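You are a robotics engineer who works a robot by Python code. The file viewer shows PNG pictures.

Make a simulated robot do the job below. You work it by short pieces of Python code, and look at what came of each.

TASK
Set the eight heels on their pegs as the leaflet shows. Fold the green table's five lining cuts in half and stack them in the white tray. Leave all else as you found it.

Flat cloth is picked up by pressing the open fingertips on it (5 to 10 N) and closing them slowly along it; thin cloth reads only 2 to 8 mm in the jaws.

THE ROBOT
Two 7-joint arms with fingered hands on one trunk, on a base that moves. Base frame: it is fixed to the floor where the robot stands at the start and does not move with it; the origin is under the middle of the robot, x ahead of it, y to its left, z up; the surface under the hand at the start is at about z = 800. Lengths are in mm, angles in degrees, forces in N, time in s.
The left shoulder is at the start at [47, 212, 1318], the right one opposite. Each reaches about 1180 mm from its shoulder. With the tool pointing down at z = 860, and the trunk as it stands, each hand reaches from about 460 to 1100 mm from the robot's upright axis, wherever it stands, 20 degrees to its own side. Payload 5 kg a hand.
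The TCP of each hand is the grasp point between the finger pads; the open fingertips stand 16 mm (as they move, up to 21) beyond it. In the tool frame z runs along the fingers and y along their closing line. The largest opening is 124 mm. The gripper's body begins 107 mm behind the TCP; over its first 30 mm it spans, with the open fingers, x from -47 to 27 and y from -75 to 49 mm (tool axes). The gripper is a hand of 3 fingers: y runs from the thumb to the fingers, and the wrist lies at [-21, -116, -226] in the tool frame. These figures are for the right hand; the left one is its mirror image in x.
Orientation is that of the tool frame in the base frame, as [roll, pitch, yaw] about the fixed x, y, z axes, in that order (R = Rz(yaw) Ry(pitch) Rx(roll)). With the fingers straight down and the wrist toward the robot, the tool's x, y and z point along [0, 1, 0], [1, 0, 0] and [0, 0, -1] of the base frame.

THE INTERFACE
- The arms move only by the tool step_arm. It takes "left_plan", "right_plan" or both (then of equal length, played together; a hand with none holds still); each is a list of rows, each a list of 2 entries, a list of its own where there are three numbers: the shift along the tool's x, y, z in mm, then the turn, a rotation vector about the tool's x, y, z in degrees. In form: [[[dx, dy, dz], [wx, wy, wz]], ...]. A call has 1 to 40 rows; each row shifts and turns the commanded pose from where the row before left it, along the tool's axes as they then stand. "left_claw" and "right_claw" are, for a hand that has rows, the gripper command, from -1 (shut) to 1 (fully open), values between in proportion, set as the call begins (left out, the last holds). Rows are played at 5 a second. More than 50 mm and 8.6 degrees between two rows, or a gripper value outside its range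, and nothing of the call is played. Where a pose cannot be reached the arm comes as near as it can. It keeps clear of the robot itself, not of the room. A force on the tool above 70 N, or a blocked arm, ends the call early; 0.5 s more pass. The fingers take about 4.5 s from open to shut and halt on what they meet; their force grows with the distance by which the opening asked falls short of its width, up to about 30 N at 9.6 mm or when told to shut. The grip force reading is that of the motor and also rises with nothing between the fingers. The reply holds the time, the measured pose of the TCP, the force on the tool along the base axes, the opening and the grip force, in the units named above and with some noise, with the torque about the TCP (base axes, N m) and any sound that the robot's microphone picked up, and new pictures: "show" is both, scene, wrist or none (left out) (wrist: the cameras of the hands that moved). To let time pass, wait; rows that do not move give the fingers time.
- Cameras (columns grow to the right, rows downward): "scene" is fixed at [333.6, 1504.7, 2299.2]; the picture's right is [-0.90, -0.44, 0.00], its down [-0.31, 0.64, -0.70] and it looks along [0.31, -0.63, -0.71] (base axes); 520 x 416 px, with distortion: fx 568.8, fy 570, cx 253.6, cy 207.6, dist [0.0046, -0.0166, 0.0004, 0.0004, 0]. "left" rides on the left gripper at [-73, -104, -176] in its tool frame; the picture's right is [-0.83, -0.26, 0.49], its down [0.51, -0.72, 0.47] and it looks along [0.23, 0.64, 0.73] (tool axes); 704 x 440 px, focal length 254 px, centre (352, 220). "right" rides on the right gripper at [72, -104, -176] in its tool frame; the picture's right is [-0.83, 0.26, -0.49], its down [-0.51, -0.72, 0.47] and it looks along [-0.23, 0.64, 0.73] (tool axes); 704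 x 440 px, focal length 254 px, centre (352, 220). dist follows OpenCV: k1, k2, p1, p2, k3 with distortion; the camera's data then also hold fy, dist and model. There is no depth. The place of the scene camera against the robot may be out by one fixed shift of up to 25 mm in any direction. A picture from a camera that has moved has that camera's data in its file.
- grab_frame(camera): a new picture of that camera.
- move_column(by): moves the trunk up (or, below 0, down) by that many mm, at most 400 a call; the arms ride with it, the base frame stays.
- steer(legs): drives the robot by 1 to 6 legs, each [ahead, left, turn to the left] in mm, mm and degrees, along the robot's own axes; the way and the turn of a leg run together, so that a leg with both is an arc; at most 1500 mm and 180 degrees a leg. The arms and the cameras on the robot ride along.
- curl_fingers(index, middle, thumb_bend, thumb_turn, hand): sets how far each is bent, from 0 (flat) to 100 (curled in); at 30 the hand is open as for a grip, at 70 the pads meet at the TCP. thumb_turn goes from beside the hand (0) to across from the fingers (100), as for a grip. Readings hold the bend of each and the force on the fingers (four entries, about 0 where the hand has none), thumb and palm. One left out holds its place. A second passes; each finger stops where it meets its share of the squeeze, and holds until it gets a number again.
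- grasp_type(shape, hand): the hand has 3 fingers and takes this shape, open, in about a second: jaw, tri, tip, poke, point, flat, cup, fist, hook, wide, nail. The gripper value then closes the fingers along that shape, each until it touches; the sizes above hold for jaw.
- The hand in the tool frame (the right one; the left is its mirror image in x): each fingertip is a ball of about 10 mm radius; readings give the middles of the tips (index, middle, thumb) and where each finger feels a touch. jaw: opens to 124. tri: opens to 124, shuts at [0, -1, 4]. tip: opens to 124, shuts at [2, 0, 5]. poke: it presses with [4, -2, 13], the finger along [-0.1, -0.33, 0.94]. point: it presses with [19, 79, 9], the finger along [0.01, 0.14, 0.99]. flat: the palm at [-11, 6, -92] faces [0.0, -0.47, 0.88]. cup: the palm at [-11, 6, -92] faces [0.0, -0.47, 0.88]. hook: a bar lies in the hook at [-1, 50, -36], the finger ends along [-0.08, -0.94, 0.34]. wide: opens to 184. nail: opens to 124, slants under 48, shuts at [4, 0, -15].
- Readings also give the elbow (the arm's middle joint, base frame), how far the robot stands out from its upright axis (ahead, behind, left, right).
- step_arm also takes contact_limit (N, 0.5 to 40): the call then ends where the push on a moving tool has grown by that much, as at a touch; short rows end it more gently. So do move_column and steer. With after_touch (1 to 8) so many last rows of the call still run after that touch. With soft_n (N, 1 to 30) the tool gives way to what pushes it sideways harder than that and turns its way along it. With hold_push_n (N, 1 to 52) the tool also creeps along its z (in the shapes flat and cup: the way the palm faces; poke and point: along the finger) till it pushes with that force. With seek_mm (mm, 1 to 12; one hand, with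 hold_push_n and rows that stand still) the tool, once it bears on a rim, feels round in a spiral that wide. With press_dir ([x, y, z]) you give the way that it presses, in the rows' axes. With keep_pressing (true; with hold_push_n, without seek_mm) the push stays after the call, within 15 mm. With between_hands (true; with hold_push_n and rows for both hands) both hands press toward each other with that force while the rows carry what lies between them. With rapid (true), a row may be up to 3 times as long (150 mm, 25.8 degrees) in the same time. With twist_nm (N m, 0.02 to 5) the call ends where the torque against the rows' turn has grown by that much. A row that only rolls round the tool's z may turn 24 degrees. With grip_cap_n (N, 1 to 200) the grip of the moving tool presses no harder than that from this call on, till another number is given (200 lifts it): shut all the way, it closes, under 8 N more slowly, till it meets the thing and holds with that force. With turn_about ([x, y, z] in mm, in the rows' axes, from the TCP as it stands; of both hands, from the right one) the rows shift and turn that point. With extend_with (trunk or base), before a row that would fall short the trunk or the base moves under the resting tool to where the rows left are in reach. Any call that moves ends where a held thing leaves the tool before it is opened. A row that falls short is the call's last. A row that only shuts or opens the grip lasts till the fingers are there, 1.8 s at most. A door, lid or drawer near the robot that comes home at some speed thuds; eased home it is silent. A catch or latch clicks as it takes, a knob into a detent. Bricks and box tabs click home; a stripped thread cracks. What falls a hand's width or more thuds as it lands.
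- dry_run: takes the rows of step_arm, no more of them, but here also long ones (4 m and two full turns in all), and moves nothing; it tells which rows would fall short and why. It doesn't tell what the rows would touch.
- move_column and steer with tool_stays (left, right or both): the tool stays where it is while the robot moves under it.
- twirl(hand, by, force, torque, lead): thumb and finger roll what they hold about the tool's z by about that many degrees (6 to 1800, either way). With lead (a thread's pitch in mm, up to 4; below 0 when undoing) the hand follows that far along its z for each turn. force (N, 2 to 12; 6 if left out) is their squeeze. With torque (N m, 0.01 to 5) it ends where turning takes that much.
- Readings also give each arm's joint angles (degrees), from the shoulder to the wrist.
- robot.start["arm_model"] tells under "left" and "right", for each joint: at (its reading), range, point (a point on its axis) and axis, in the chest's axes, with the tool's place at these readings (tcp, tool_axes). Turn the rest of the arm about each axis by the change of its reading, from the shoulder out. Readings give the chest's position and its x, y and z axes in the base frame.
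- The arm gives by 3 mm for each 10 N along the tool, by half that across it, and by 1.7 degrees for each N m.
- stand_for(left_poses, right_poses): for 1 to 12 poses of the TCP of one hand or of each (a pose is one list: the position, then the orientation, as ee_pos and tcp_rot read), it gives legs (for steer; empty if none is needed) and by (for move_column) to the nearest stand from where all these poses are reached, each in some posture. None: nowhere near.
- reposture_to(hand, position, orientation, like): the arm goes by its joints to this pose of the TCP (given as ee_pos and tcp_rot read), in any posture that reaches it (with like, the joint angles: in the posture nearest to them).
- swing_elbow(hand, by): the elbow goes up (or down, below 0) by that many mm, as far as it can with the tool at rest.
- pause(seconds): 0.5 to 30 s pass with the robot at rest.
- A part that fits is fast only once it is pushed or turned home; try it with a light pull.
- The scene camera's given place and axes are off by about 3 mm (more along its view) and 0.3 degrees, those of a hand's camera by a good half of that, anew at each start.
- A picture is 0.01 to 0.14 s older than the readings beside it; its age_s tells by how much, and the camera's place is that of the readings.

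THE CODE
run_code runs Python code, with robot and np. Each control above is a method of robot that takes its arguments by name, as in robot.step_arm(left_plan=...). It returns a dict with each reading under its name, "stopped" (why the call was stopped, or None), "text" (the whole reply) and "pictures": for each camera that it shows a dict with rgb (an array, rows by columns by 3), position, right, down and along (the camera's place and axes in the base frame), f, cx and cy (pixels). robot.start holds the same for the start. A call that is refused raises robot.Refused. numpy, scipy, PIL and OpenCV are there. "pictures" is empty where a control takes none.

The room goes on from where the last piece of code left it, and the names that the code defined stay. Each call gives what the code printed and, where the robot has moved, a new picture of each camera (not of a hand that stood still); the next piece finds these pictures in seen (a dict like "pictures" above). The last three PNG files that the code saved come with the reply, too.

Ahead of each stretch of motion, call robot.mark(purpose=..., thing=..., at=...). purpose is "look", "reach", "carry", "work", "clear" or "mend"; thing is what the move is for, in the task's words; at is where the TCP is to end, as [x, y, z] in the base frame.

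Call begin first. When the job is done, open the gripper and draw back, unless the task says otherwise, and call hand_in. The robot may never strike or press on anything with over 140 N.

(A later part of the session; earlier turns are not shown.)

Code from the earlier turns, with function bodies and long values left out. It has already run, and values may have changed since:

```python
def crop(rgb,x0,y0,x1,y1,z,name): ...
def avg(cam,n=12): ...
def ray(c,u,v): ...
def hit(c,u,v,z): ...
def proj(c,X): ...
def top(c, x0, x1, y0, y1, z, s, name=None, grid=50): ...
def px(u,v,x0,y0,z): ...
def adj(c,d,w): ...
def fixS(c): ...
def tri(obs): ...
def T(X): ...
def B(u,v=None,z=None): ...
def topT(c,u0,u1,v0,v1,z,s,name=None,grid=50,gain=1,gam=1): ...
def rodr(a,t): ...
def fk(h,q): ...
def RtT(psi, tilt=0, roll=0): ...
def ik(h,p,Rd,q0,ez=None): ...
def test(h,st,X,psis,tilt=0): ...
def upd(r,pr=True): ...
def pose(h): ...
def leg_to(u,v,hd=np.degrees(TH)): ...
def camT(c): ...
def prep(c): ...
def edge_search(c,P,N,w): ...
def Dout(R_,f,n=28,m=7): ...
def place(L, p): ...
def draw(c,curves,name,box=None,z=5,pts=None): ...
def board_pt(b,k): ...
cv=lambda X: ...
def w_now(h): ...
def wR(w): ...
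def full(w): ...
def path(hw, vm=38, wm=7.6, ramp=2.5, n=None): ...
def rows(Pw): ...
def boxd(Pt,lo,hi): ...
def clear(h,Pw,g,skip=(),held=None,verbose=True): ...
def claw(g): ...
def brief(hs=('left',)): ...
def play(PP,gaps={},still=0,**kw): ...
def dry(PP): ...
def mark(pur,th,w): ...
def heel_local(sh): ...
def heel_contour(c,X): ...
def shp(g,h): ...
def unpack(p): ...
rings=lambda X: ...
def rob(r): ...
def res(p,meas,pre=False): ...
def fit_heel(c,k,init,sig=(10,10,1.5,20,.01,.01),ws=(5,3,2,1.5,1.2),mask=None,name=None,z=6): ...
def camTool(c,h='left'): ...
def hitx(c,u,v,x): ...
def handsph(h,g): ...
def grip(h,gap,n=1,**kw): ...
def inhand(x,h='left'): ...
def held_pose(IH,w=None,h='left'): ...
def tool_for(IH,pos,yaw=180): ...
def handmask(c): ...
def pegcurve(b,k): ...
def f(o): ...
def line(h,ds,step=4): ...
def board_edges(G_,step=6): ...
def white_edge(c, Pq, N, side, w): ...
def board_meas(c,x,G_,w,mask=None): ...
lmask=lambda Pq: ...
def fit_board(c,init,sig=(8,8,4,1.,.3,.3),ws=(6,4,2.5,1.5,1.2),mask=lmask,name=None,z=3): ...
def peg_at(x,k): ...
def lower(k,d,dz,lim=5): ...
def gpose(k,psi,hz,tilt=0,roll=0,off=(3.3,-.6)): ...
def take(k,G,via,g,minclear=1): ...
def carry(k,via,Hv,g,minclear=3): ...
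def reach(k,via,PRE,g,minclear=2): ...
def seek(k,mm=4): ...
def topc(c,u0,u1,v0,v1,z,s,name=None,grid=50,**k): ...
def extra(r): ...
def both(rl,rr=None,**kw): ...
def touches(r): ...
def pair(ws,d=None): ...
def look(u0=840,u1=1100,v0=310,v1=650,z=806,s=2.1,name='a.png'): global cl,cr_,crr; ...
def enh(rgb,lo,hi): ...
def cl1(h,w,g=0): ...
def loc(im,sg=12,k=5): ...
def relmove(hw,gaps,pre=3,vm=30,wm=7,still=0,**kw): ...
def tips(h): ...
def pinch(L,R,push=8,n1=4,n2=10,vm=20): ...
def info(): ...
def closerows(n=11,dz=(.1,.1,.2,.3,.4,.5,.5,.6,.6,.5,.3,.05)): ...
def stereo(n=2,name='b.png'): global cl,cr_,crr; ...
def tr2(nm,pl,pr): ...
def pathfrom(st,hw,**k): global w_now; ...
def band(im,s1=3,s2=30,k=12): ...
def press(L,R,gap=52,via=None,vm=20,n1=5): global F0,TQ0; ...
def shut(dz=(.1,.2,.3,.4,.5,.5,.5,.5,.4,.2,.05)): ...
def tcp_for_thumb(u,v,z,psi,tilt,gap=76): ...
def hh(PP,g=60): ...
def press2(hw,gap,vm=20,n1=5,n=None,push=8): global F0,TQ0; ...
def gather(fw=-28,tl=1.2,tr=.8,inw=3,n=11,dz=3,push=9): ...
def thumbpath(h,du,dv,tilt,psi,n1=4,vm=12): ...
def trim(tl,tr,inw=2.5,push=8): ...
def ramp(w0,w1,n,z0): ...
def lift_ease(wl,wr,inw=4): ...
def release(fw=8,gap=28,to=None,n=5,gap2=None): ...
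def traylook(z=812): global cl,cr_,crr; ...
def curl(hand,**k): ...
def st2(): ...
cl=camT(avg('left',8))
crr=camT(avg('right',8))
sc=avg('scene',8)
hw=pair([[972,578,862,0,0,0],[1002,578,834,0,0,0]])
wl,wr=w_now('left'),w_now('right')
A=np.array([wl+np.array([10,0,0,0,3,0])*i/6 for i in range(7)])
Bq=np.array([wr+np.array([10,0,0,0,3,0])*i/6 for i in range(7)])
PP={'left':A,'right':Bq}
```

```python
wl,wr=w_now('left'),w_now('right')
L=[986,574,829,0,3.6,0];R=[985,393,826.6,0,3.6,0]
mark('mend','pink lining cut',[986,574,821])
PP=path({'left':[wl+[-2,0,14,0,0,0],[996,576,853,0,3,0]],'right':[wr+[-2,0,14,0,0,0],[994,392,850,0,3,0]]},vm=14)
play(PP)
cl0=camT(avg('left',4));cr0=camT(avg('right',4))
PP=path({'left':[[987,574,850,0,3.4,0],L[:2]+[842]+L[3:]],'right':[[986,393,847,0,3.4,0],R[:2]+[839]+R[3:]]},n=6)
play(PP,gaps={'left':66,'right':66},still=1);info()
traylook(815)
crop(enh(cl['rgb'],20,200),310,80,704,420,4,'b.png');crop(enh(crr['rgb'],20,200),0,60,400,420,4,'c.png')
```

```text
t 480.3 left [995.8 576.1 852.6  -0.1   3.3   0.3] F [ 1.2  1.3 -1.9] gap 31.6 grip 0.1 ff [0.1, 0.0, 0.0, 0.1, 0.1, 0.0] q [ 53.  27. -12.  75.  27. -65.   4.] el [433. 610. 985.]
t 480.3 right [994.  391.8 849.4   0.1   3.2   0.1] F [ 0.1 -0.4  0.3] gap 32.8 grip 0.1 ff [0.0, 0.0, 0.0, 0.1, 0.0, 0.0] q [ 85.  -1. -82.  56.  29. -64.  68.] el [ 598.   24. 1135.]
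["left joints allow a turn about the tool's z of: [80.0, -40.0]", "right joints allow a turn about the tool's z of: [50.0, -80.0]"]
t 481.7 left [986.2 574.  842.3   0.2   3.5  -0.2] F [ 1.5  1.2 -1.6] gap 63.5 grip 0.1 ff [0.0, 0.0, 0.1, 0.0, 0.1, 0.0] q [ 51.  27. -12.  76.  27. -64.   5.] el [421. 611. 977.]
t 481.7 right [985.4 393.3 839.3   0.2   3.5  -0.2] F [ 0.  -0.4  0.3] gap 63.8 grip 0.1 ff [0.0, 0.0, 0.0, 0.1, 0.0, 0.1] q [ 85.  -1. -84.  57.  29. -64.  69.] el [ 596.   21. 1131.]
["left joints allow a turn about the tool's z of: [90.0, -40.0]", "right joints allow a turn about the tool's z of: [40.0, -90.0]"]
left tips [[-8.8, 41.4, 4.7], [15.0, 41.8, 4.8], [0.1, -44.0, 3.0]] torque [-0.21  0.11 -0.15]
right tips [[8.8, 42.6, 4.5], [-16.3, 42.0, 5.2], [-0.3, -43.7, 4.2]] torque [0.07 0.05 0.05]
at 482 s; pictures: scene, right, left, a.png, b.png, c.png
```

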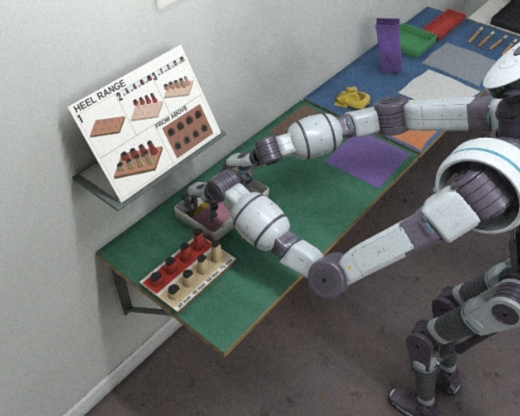

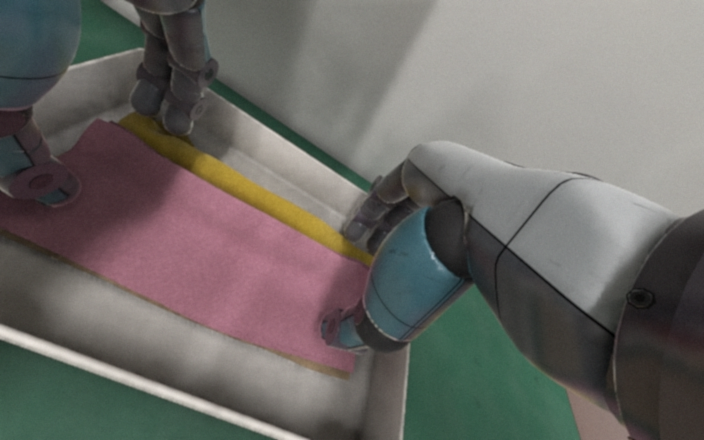

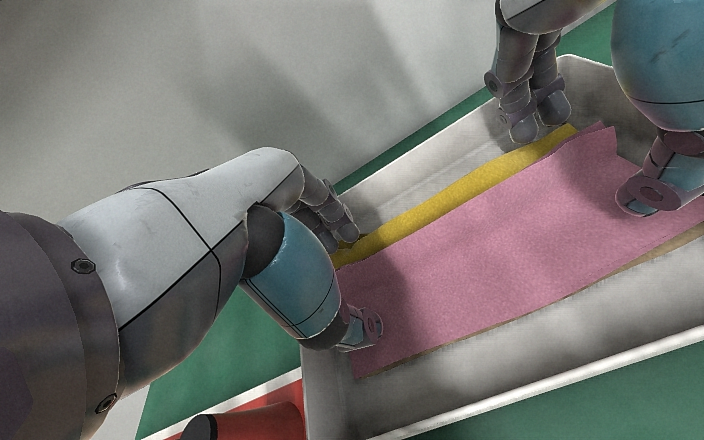

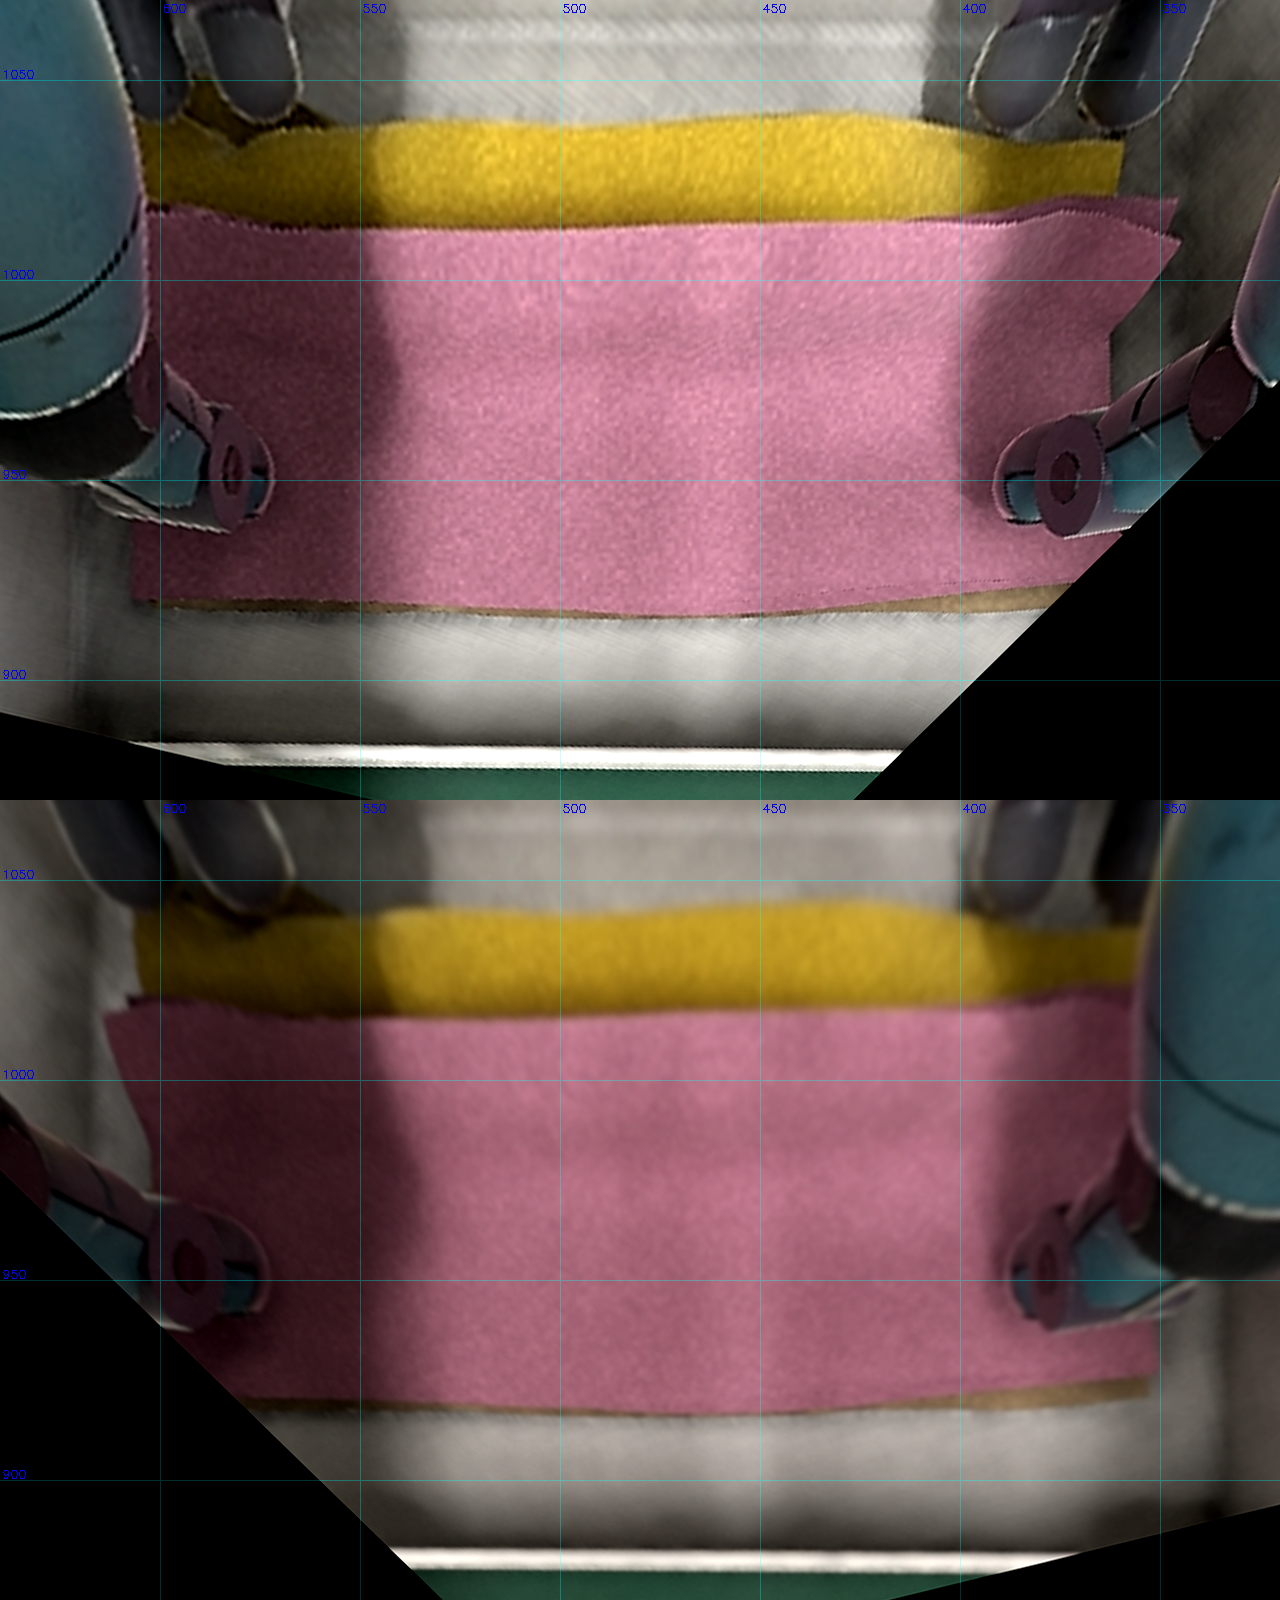

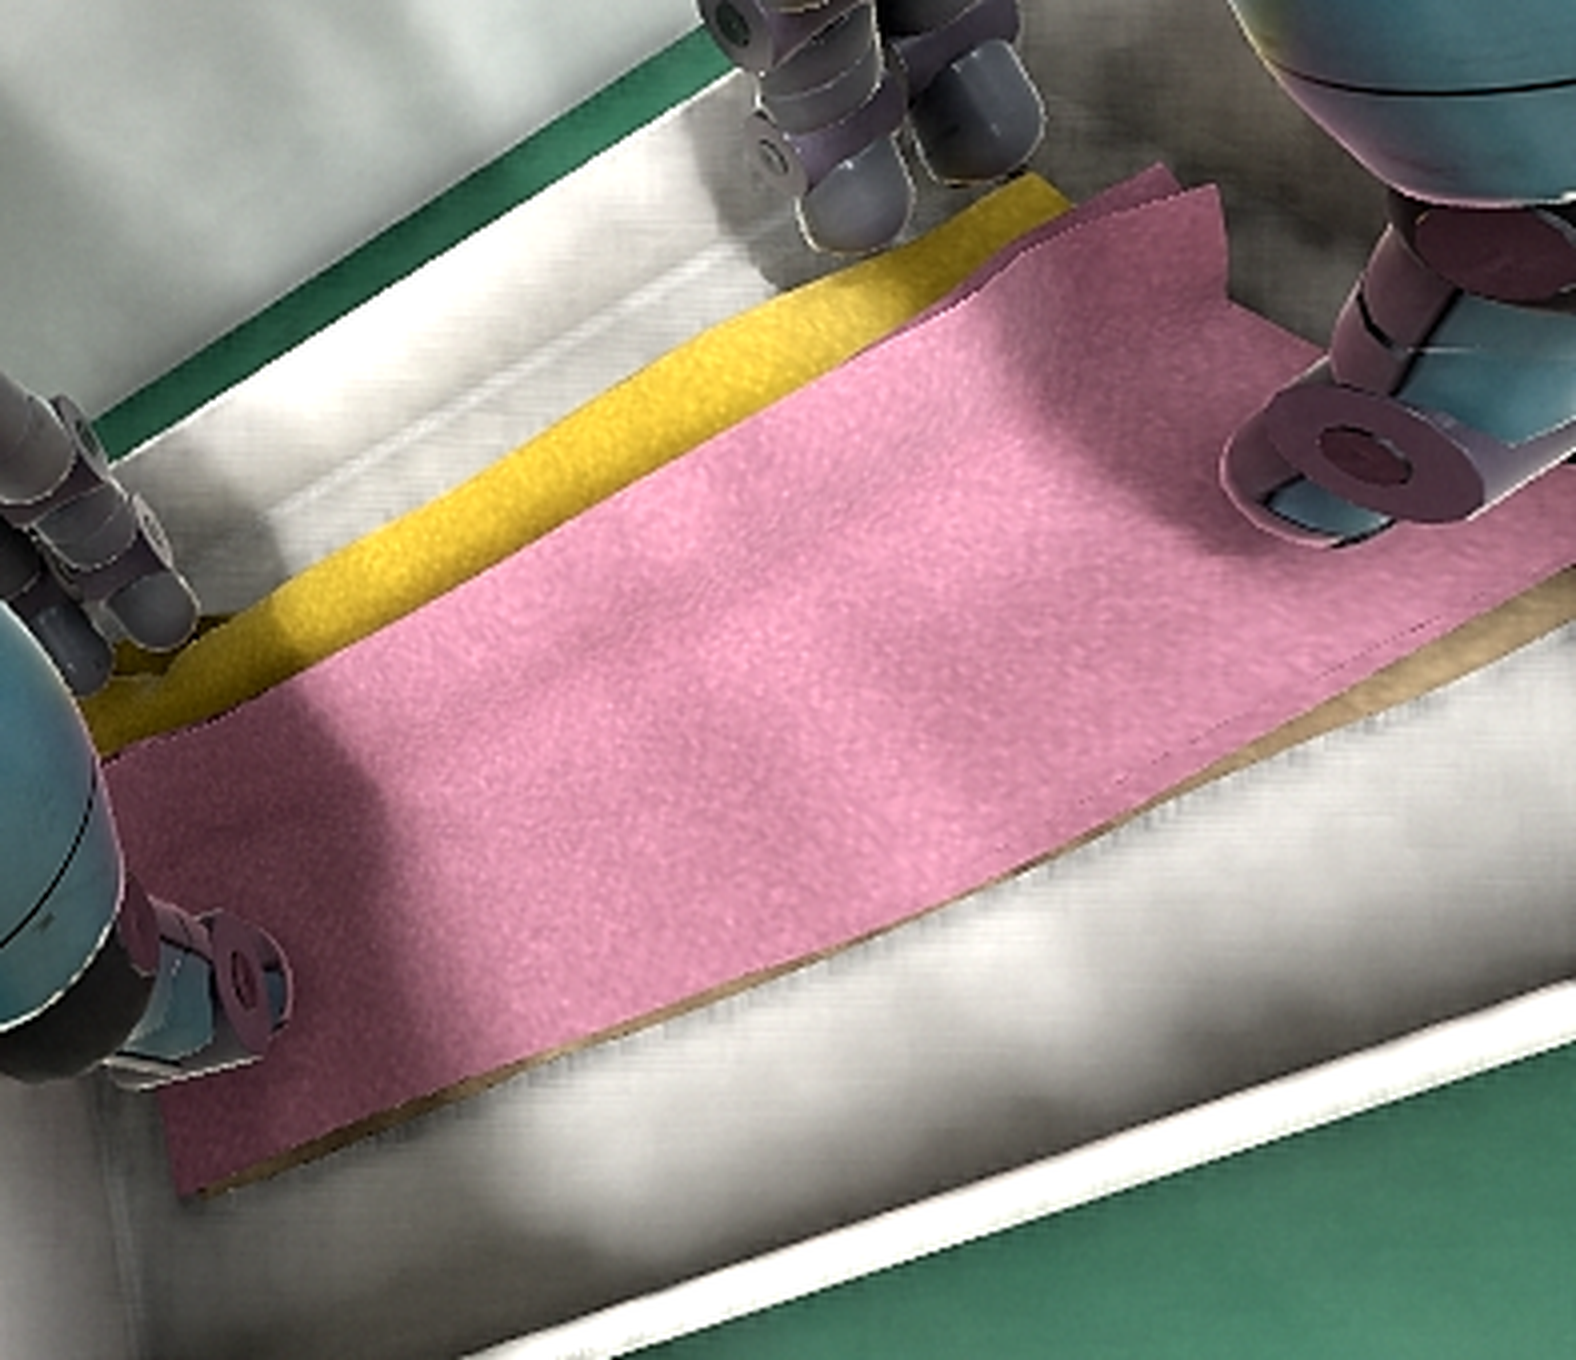

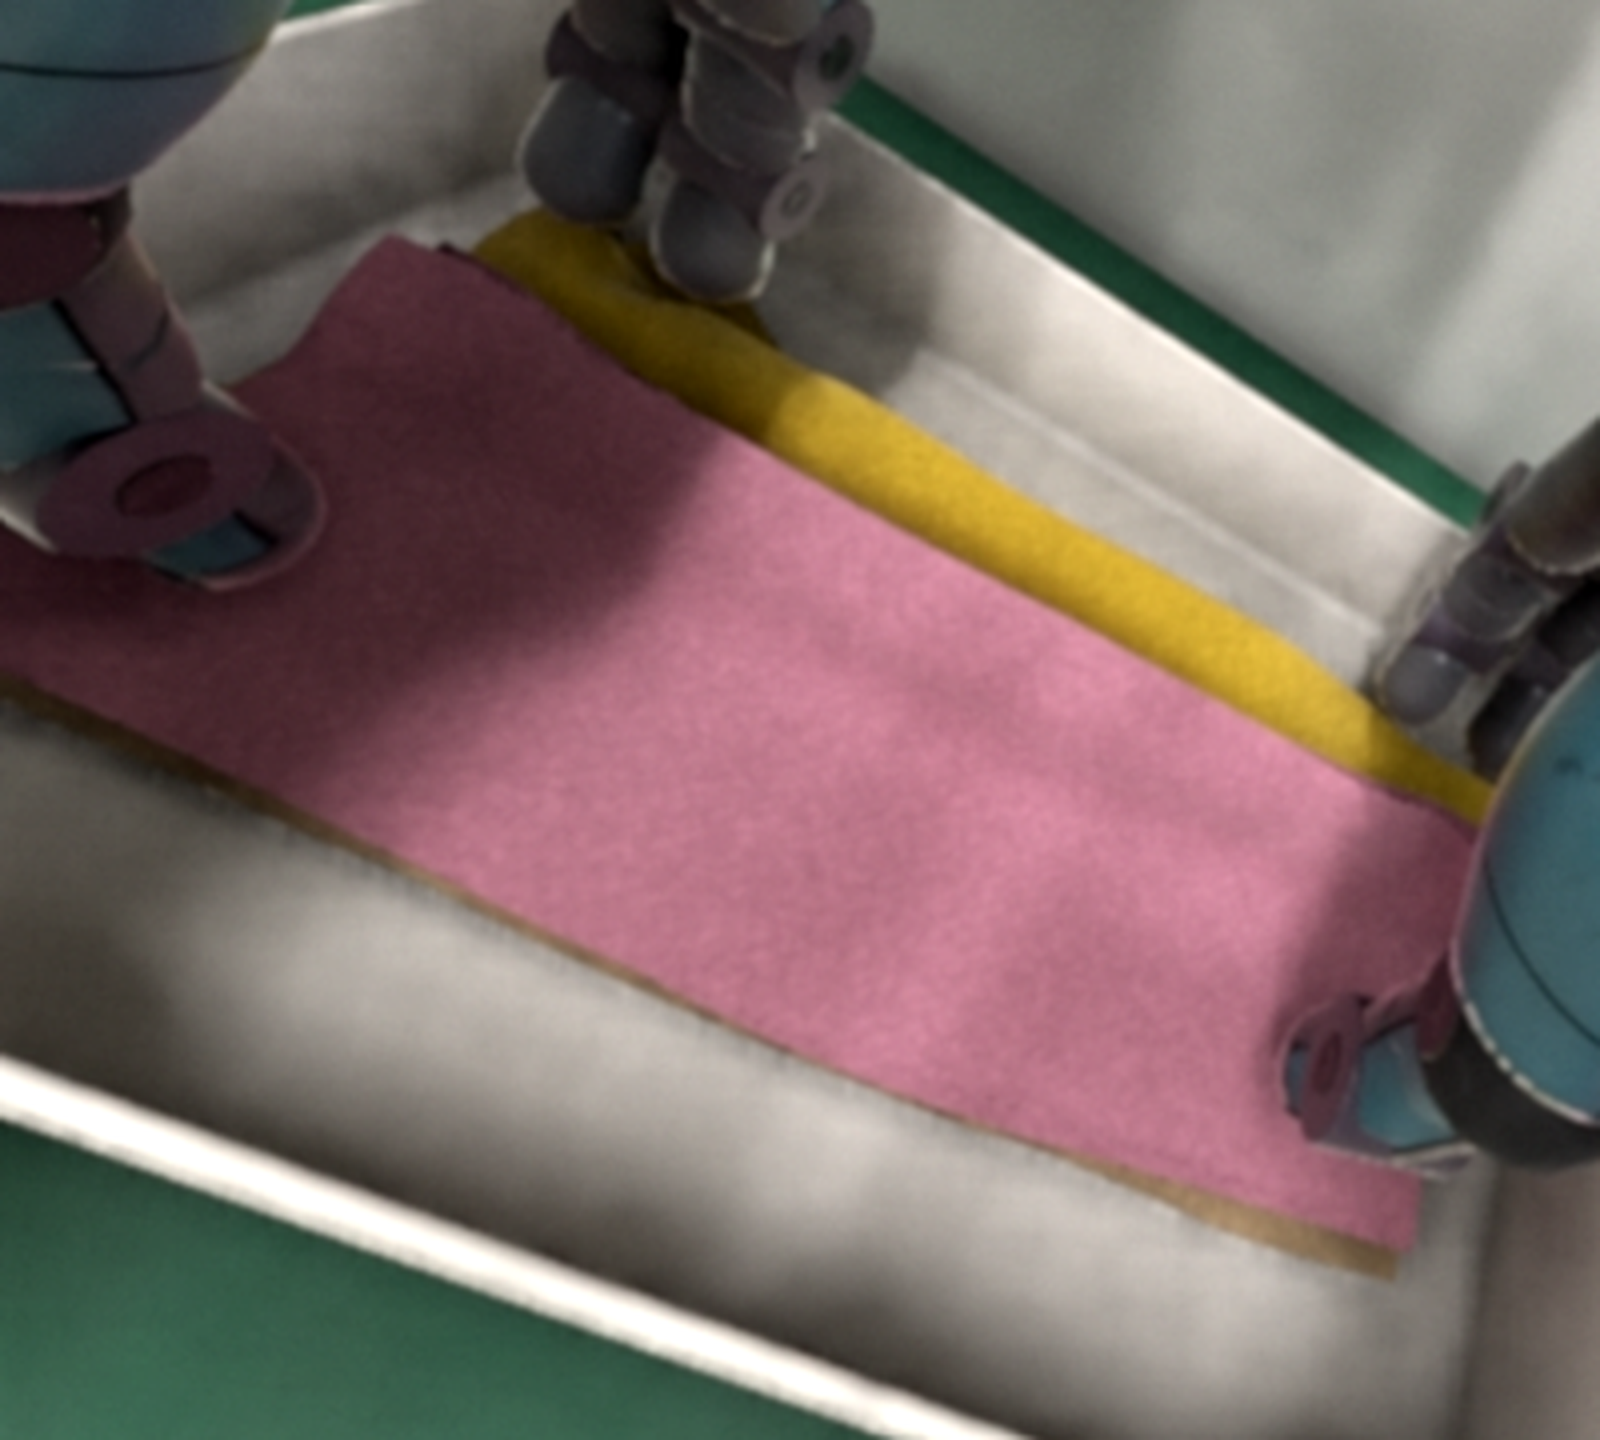

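```python
L=[982,574,829,0,3.6,0];R=[976,394,826,0,3.6,0]
PP=path({'left':[L[:2]+[842]+L[3:]],'right':[R[:2]+[839]+R[3:]]},n=3)
play(PP,gaps={'left':56,'right':56},still=0)
press2({'left':[L],'right':[R]},56,vm=6,n1=5,push=8)
traylook(815)
crop(enh(cl['rgb'],20,200),310,80,704,420,4,'b.png');crop(enh(crr['rgb'],20,200),0,60,400,420,4,'c.png')
```

```text
t 482.8 left [982.3 573.8 841.4   0.1   3.5  -0.3] F [ 1.6  1.3 -1.8] gap 54.5 grip 0.1 ff [0.0, 0.0, 0.0, 0.0, 0.0, 0.0] q [ 51.  27. -12.  77.  27. -65.   5.] el [418. 612. 975.]
t 482.8 right [975.9 393.6 839.2   0.1   3.9   0.1] F [-0.1 -0.4  0.1] gap 56.0 grip 0.1 ff [0.0, 0.0, 0.0, 0.1, 0.0, 0.0] q [ 84.   0. -84.  60.  27. -65.  71.] el [ 596.   12. 1126.]
["left joints allow a turn about the tool's z of: [90.0, -40.0]", "right joints allow a turn about the tool's z of: [40.0, -90.0]"]
left 5 rows; ik err 0.0; q [ 50.  27. -12.  76.  27. -63.   5.] hand-table 11@5; hand-tray 23@5;
right 5 rows; ik err 0.0; q [ 84.  -1. -84.  58.  27. -64.  71.] hand-table 8@5; hand-tray 27@5;
t 484.3 left [981.7 574.2 829.2   0.1   3.6   0.4] F [ 1.6  0.9 -1.8] gap 55.1 grip 0.0 ff [0.0, 0.1, 0.1, 0.0, 0.0, 0.1] q [ 50.  27. -12.  76.  26. -63.   5.] el [415. 609. 972.]
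t 484.3 right [975.4 394.8 826.   -0.3   3.5   0.1] F [ 0.1 -0.5  0.4] gap 56.0 grip 0.1 ff [0.1, 0.1, 0.0, 0.1, 0.0, 0.0] q [ 83.  -1. -84.  58.  27. -64.  71.] el [ 592.   19. 1120.]
["left joints allow a turn about the tool's z of: [90.0, -40.0]", "right joints allow a turn about the tool's z of: [40.0, -90.0]"]
t 485.5 left [981.5 573.5 823.1   0.1   3.2   0.4] F [1.4 1.2 9.8] gap 55.7 grip 0.0 ff [0.1, 0.0, 0.1, 0.1, 0.0, 0.1] q [ 50.  26. -12.  75.  26. -63.   5.] el [417. 608. 972.]
t 485.5 right [975.  394.1 821.1  -0.3   3.3   0.2] F [ 0.7 -0.3  9.2] gap 56.0 grip 0.1 ff [0.0, 0.1, 0.0, 0.1, 0.0, 0.1] q [ 83.  -1. -84.  57.  27. -63.  70.] el [ 590.   21. 1118.]
lever [ 11.6 -43.   -5.7] [  8.8 -43.3   4.1]
left tips [[-9.0, 38.5, 5.2], [15.7, 38.2, 5.3], [0.9, -37.7, 2.7]] torque [-0.23  0.59 -0.14]
right tips [[8.9, 37.9, 4.9], [-16.5, 38.0, 5.5], [-0.2, -38.2, 3.2]] torque [0.09 0.42 0.04]
at 486 s; pictures: scene, right, left, a.png, b.png, c.png
```

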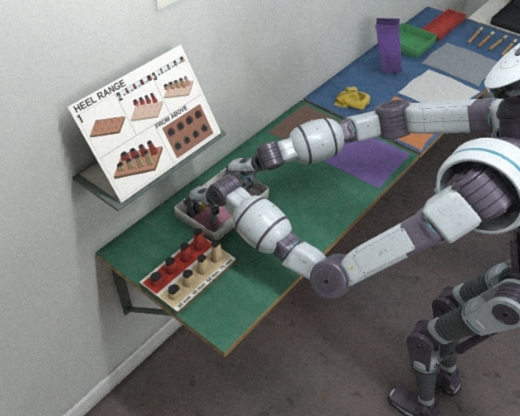

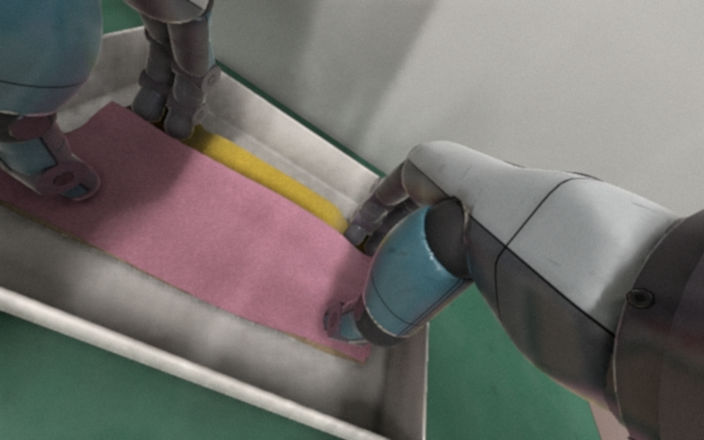

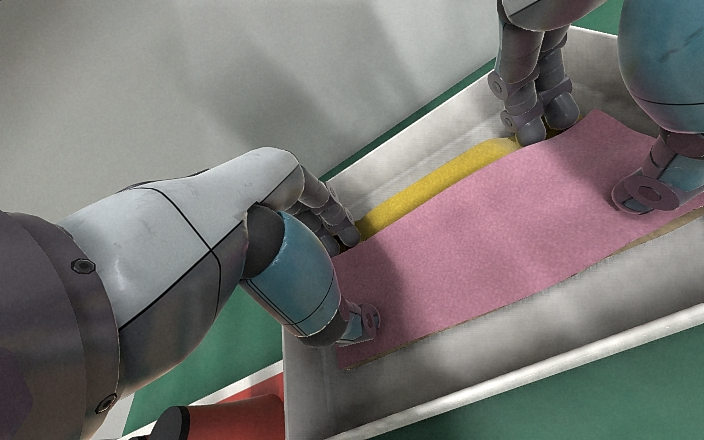

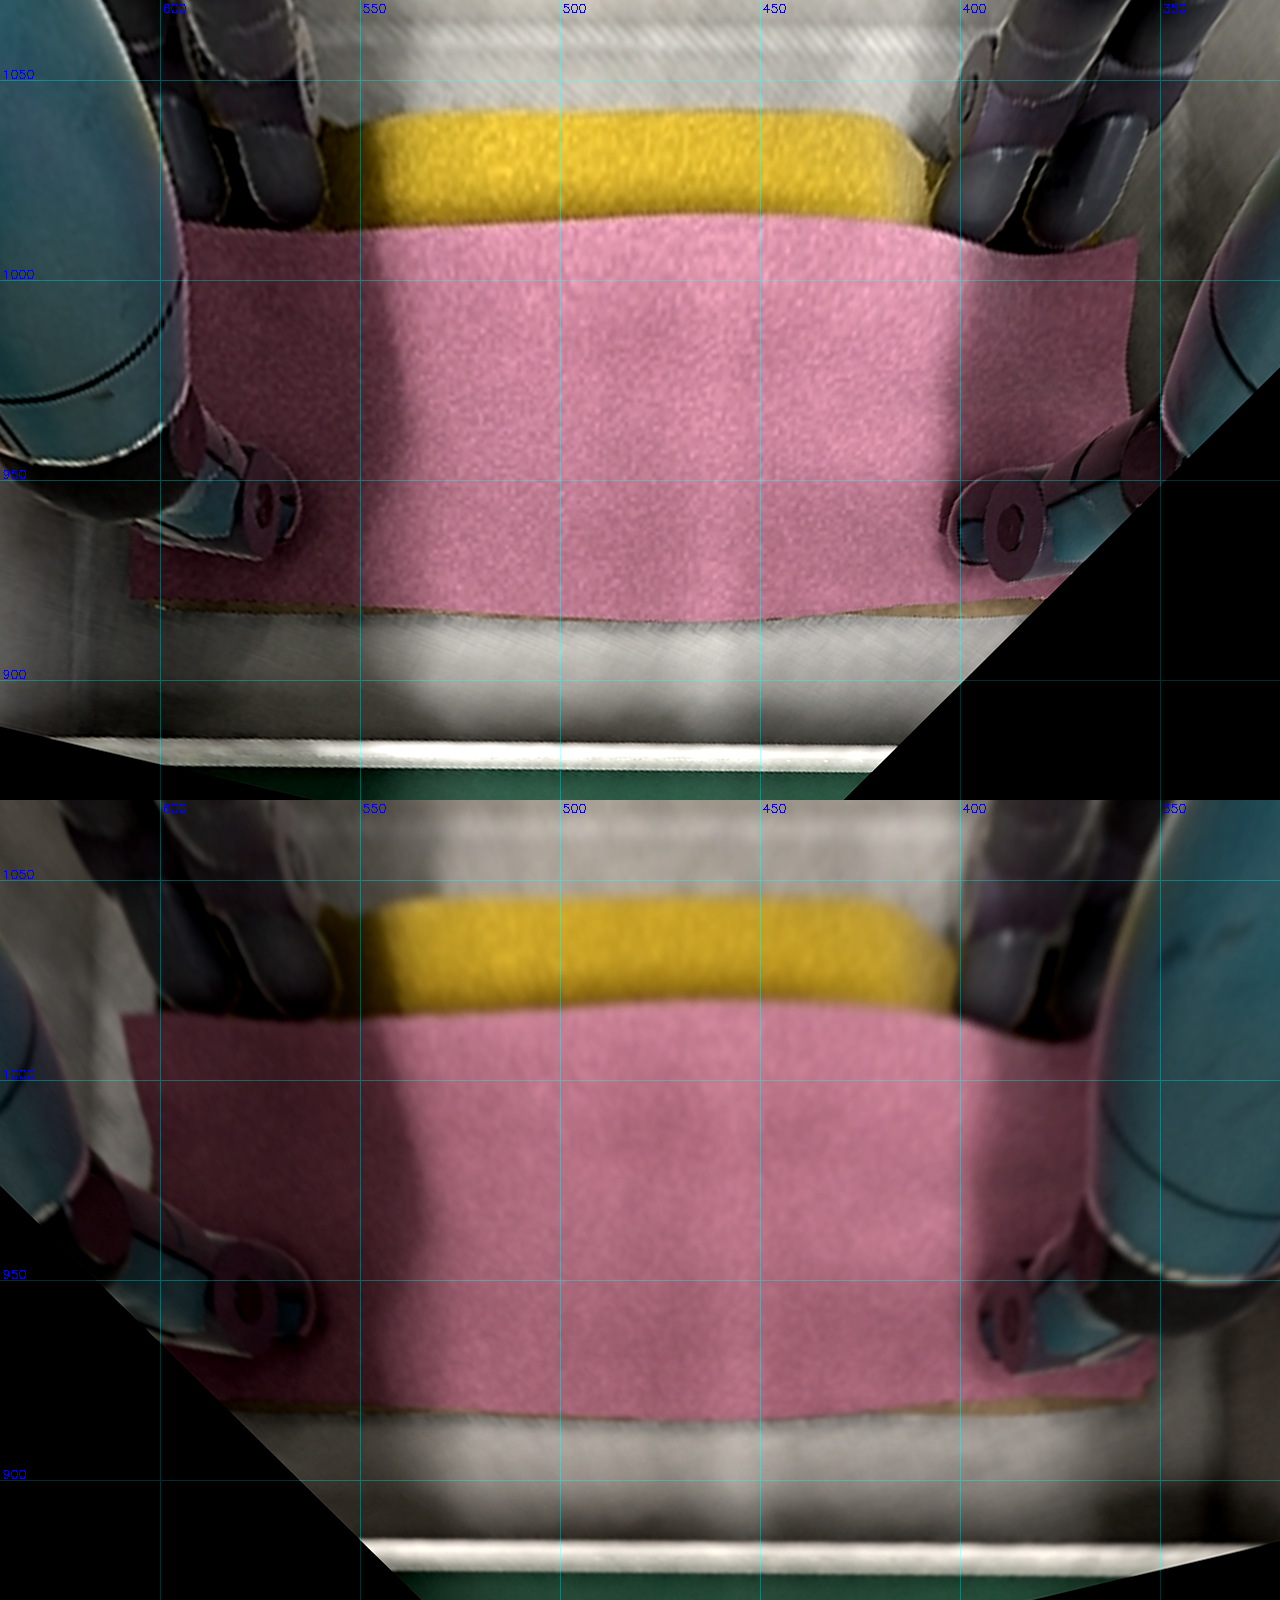

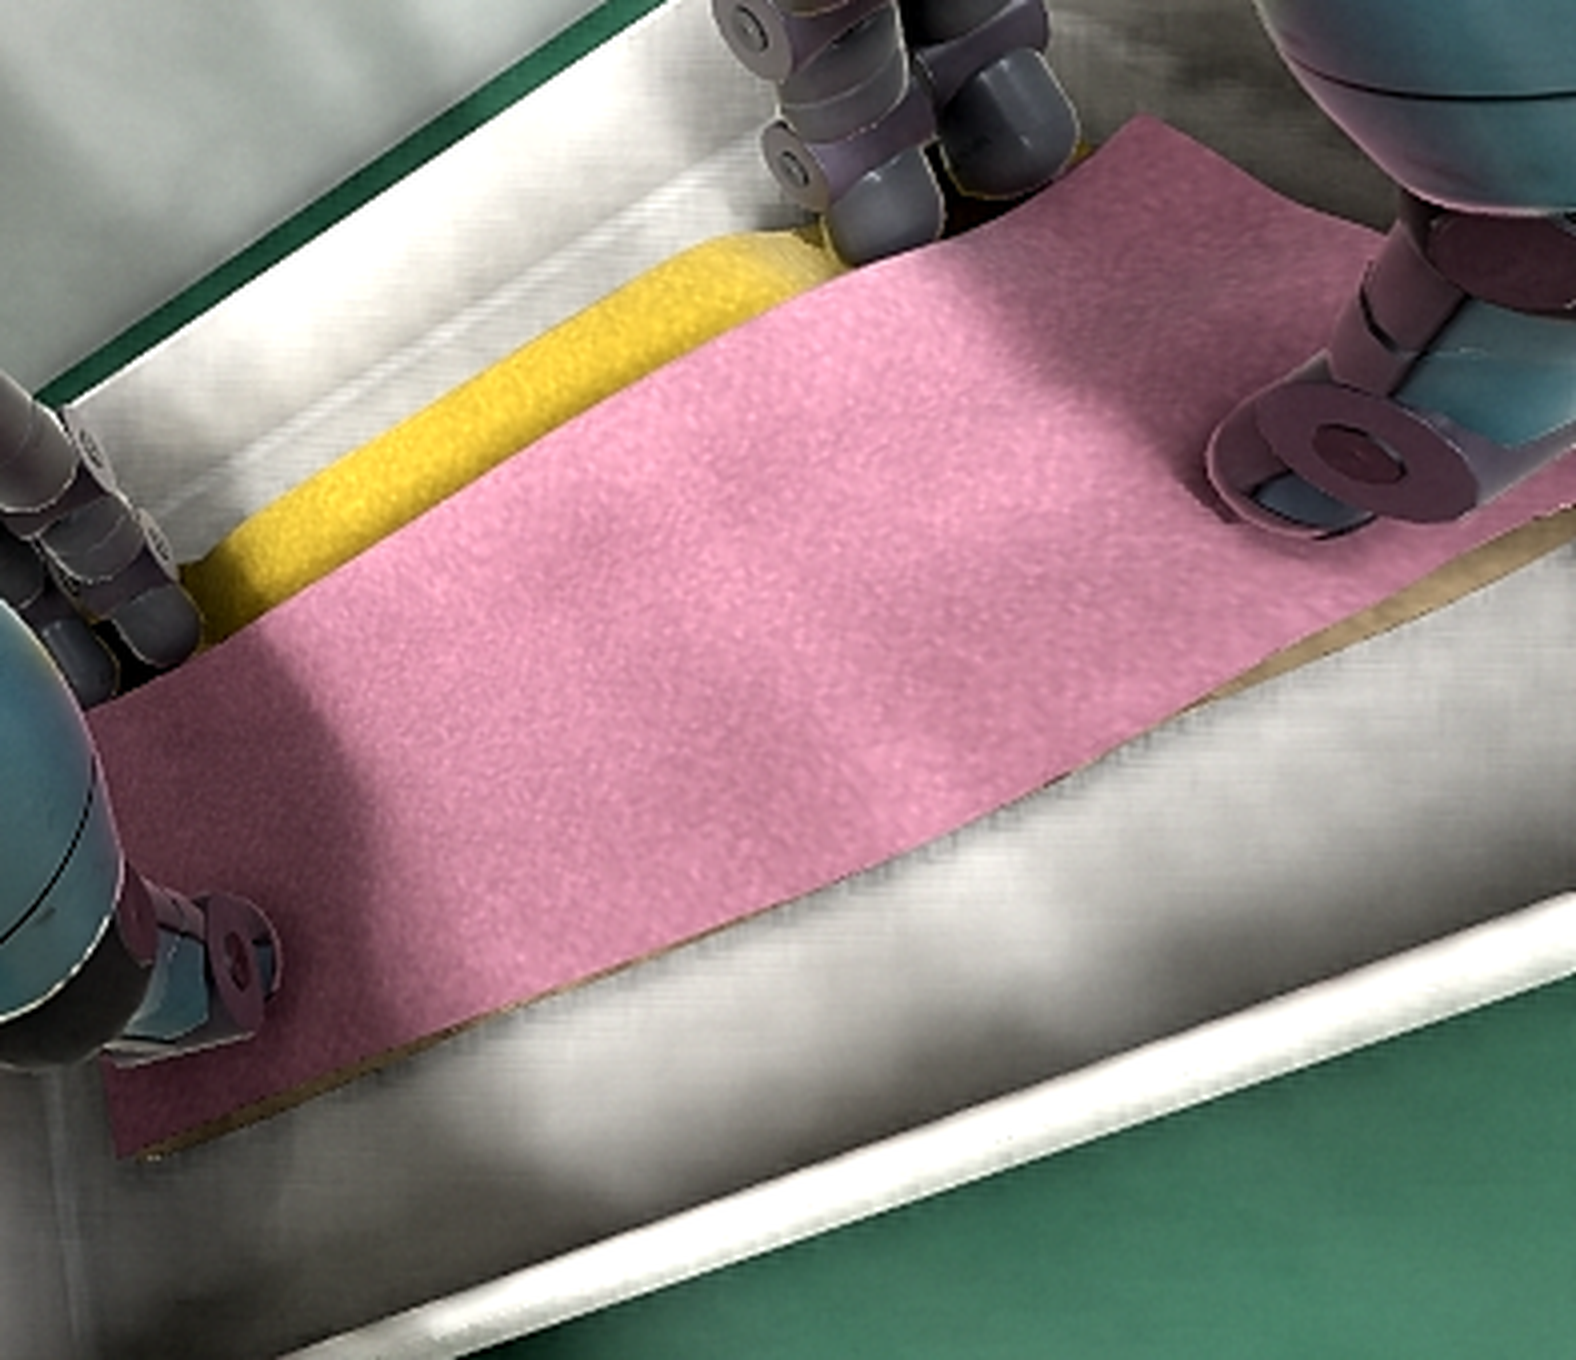

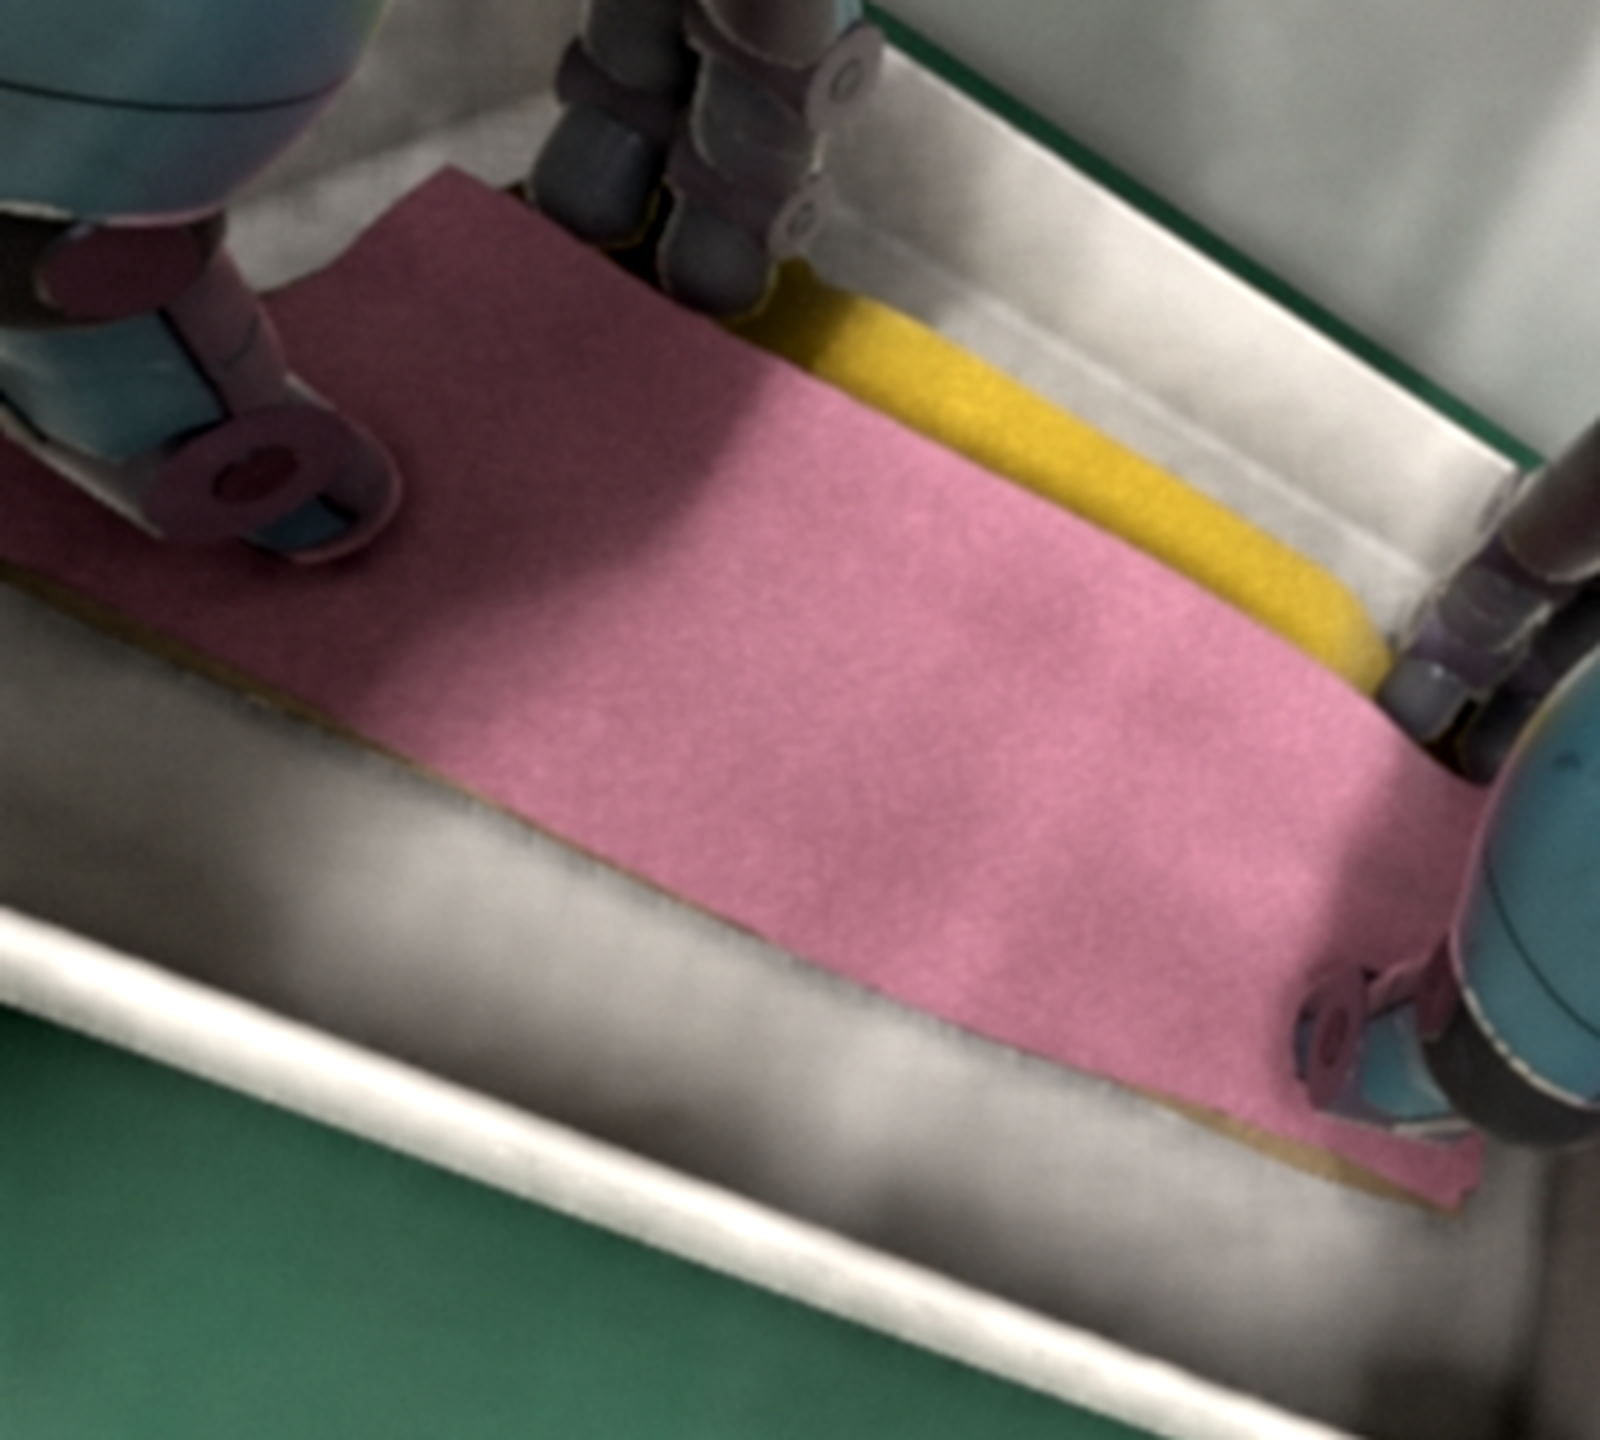

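```python
mark('work','pink lining cut',w_now('left'))
curl('left',index=59,middle=59);curl('right',index=59,middle=59)
st2();traylook(815)
crop(enh(cl['rgb'],20,200),310,80,704,420,4,'b.png');crop(enh(crr['rgb'],20,200),0,60,400,420,4,'c.png')
```

```text
left [982.  573.7 823.1   0.1   3.3   0.4] lever [  8.4 -45.  -11.5] tips [[-9.0, 26.9, 4.6], [15.5, 27.6, 5.5], [0.0, -38.7, 3.3]] bend [58.0, 59.0, 51.0, 100.0]
right [975.8 394.6 821.3  -0.3   3.3   0.2] lever [  6.5 -38.8   2.7] tips [[9.6, 27.0, 5.3], [-15.4, 27.1, 4.7], [0.7, -40.1, 3.0]] bend [59.0, 59.0, 51.0, 100.0]
at 488 s; pictures: scene, right, left, a.png, b.png, c.png
```

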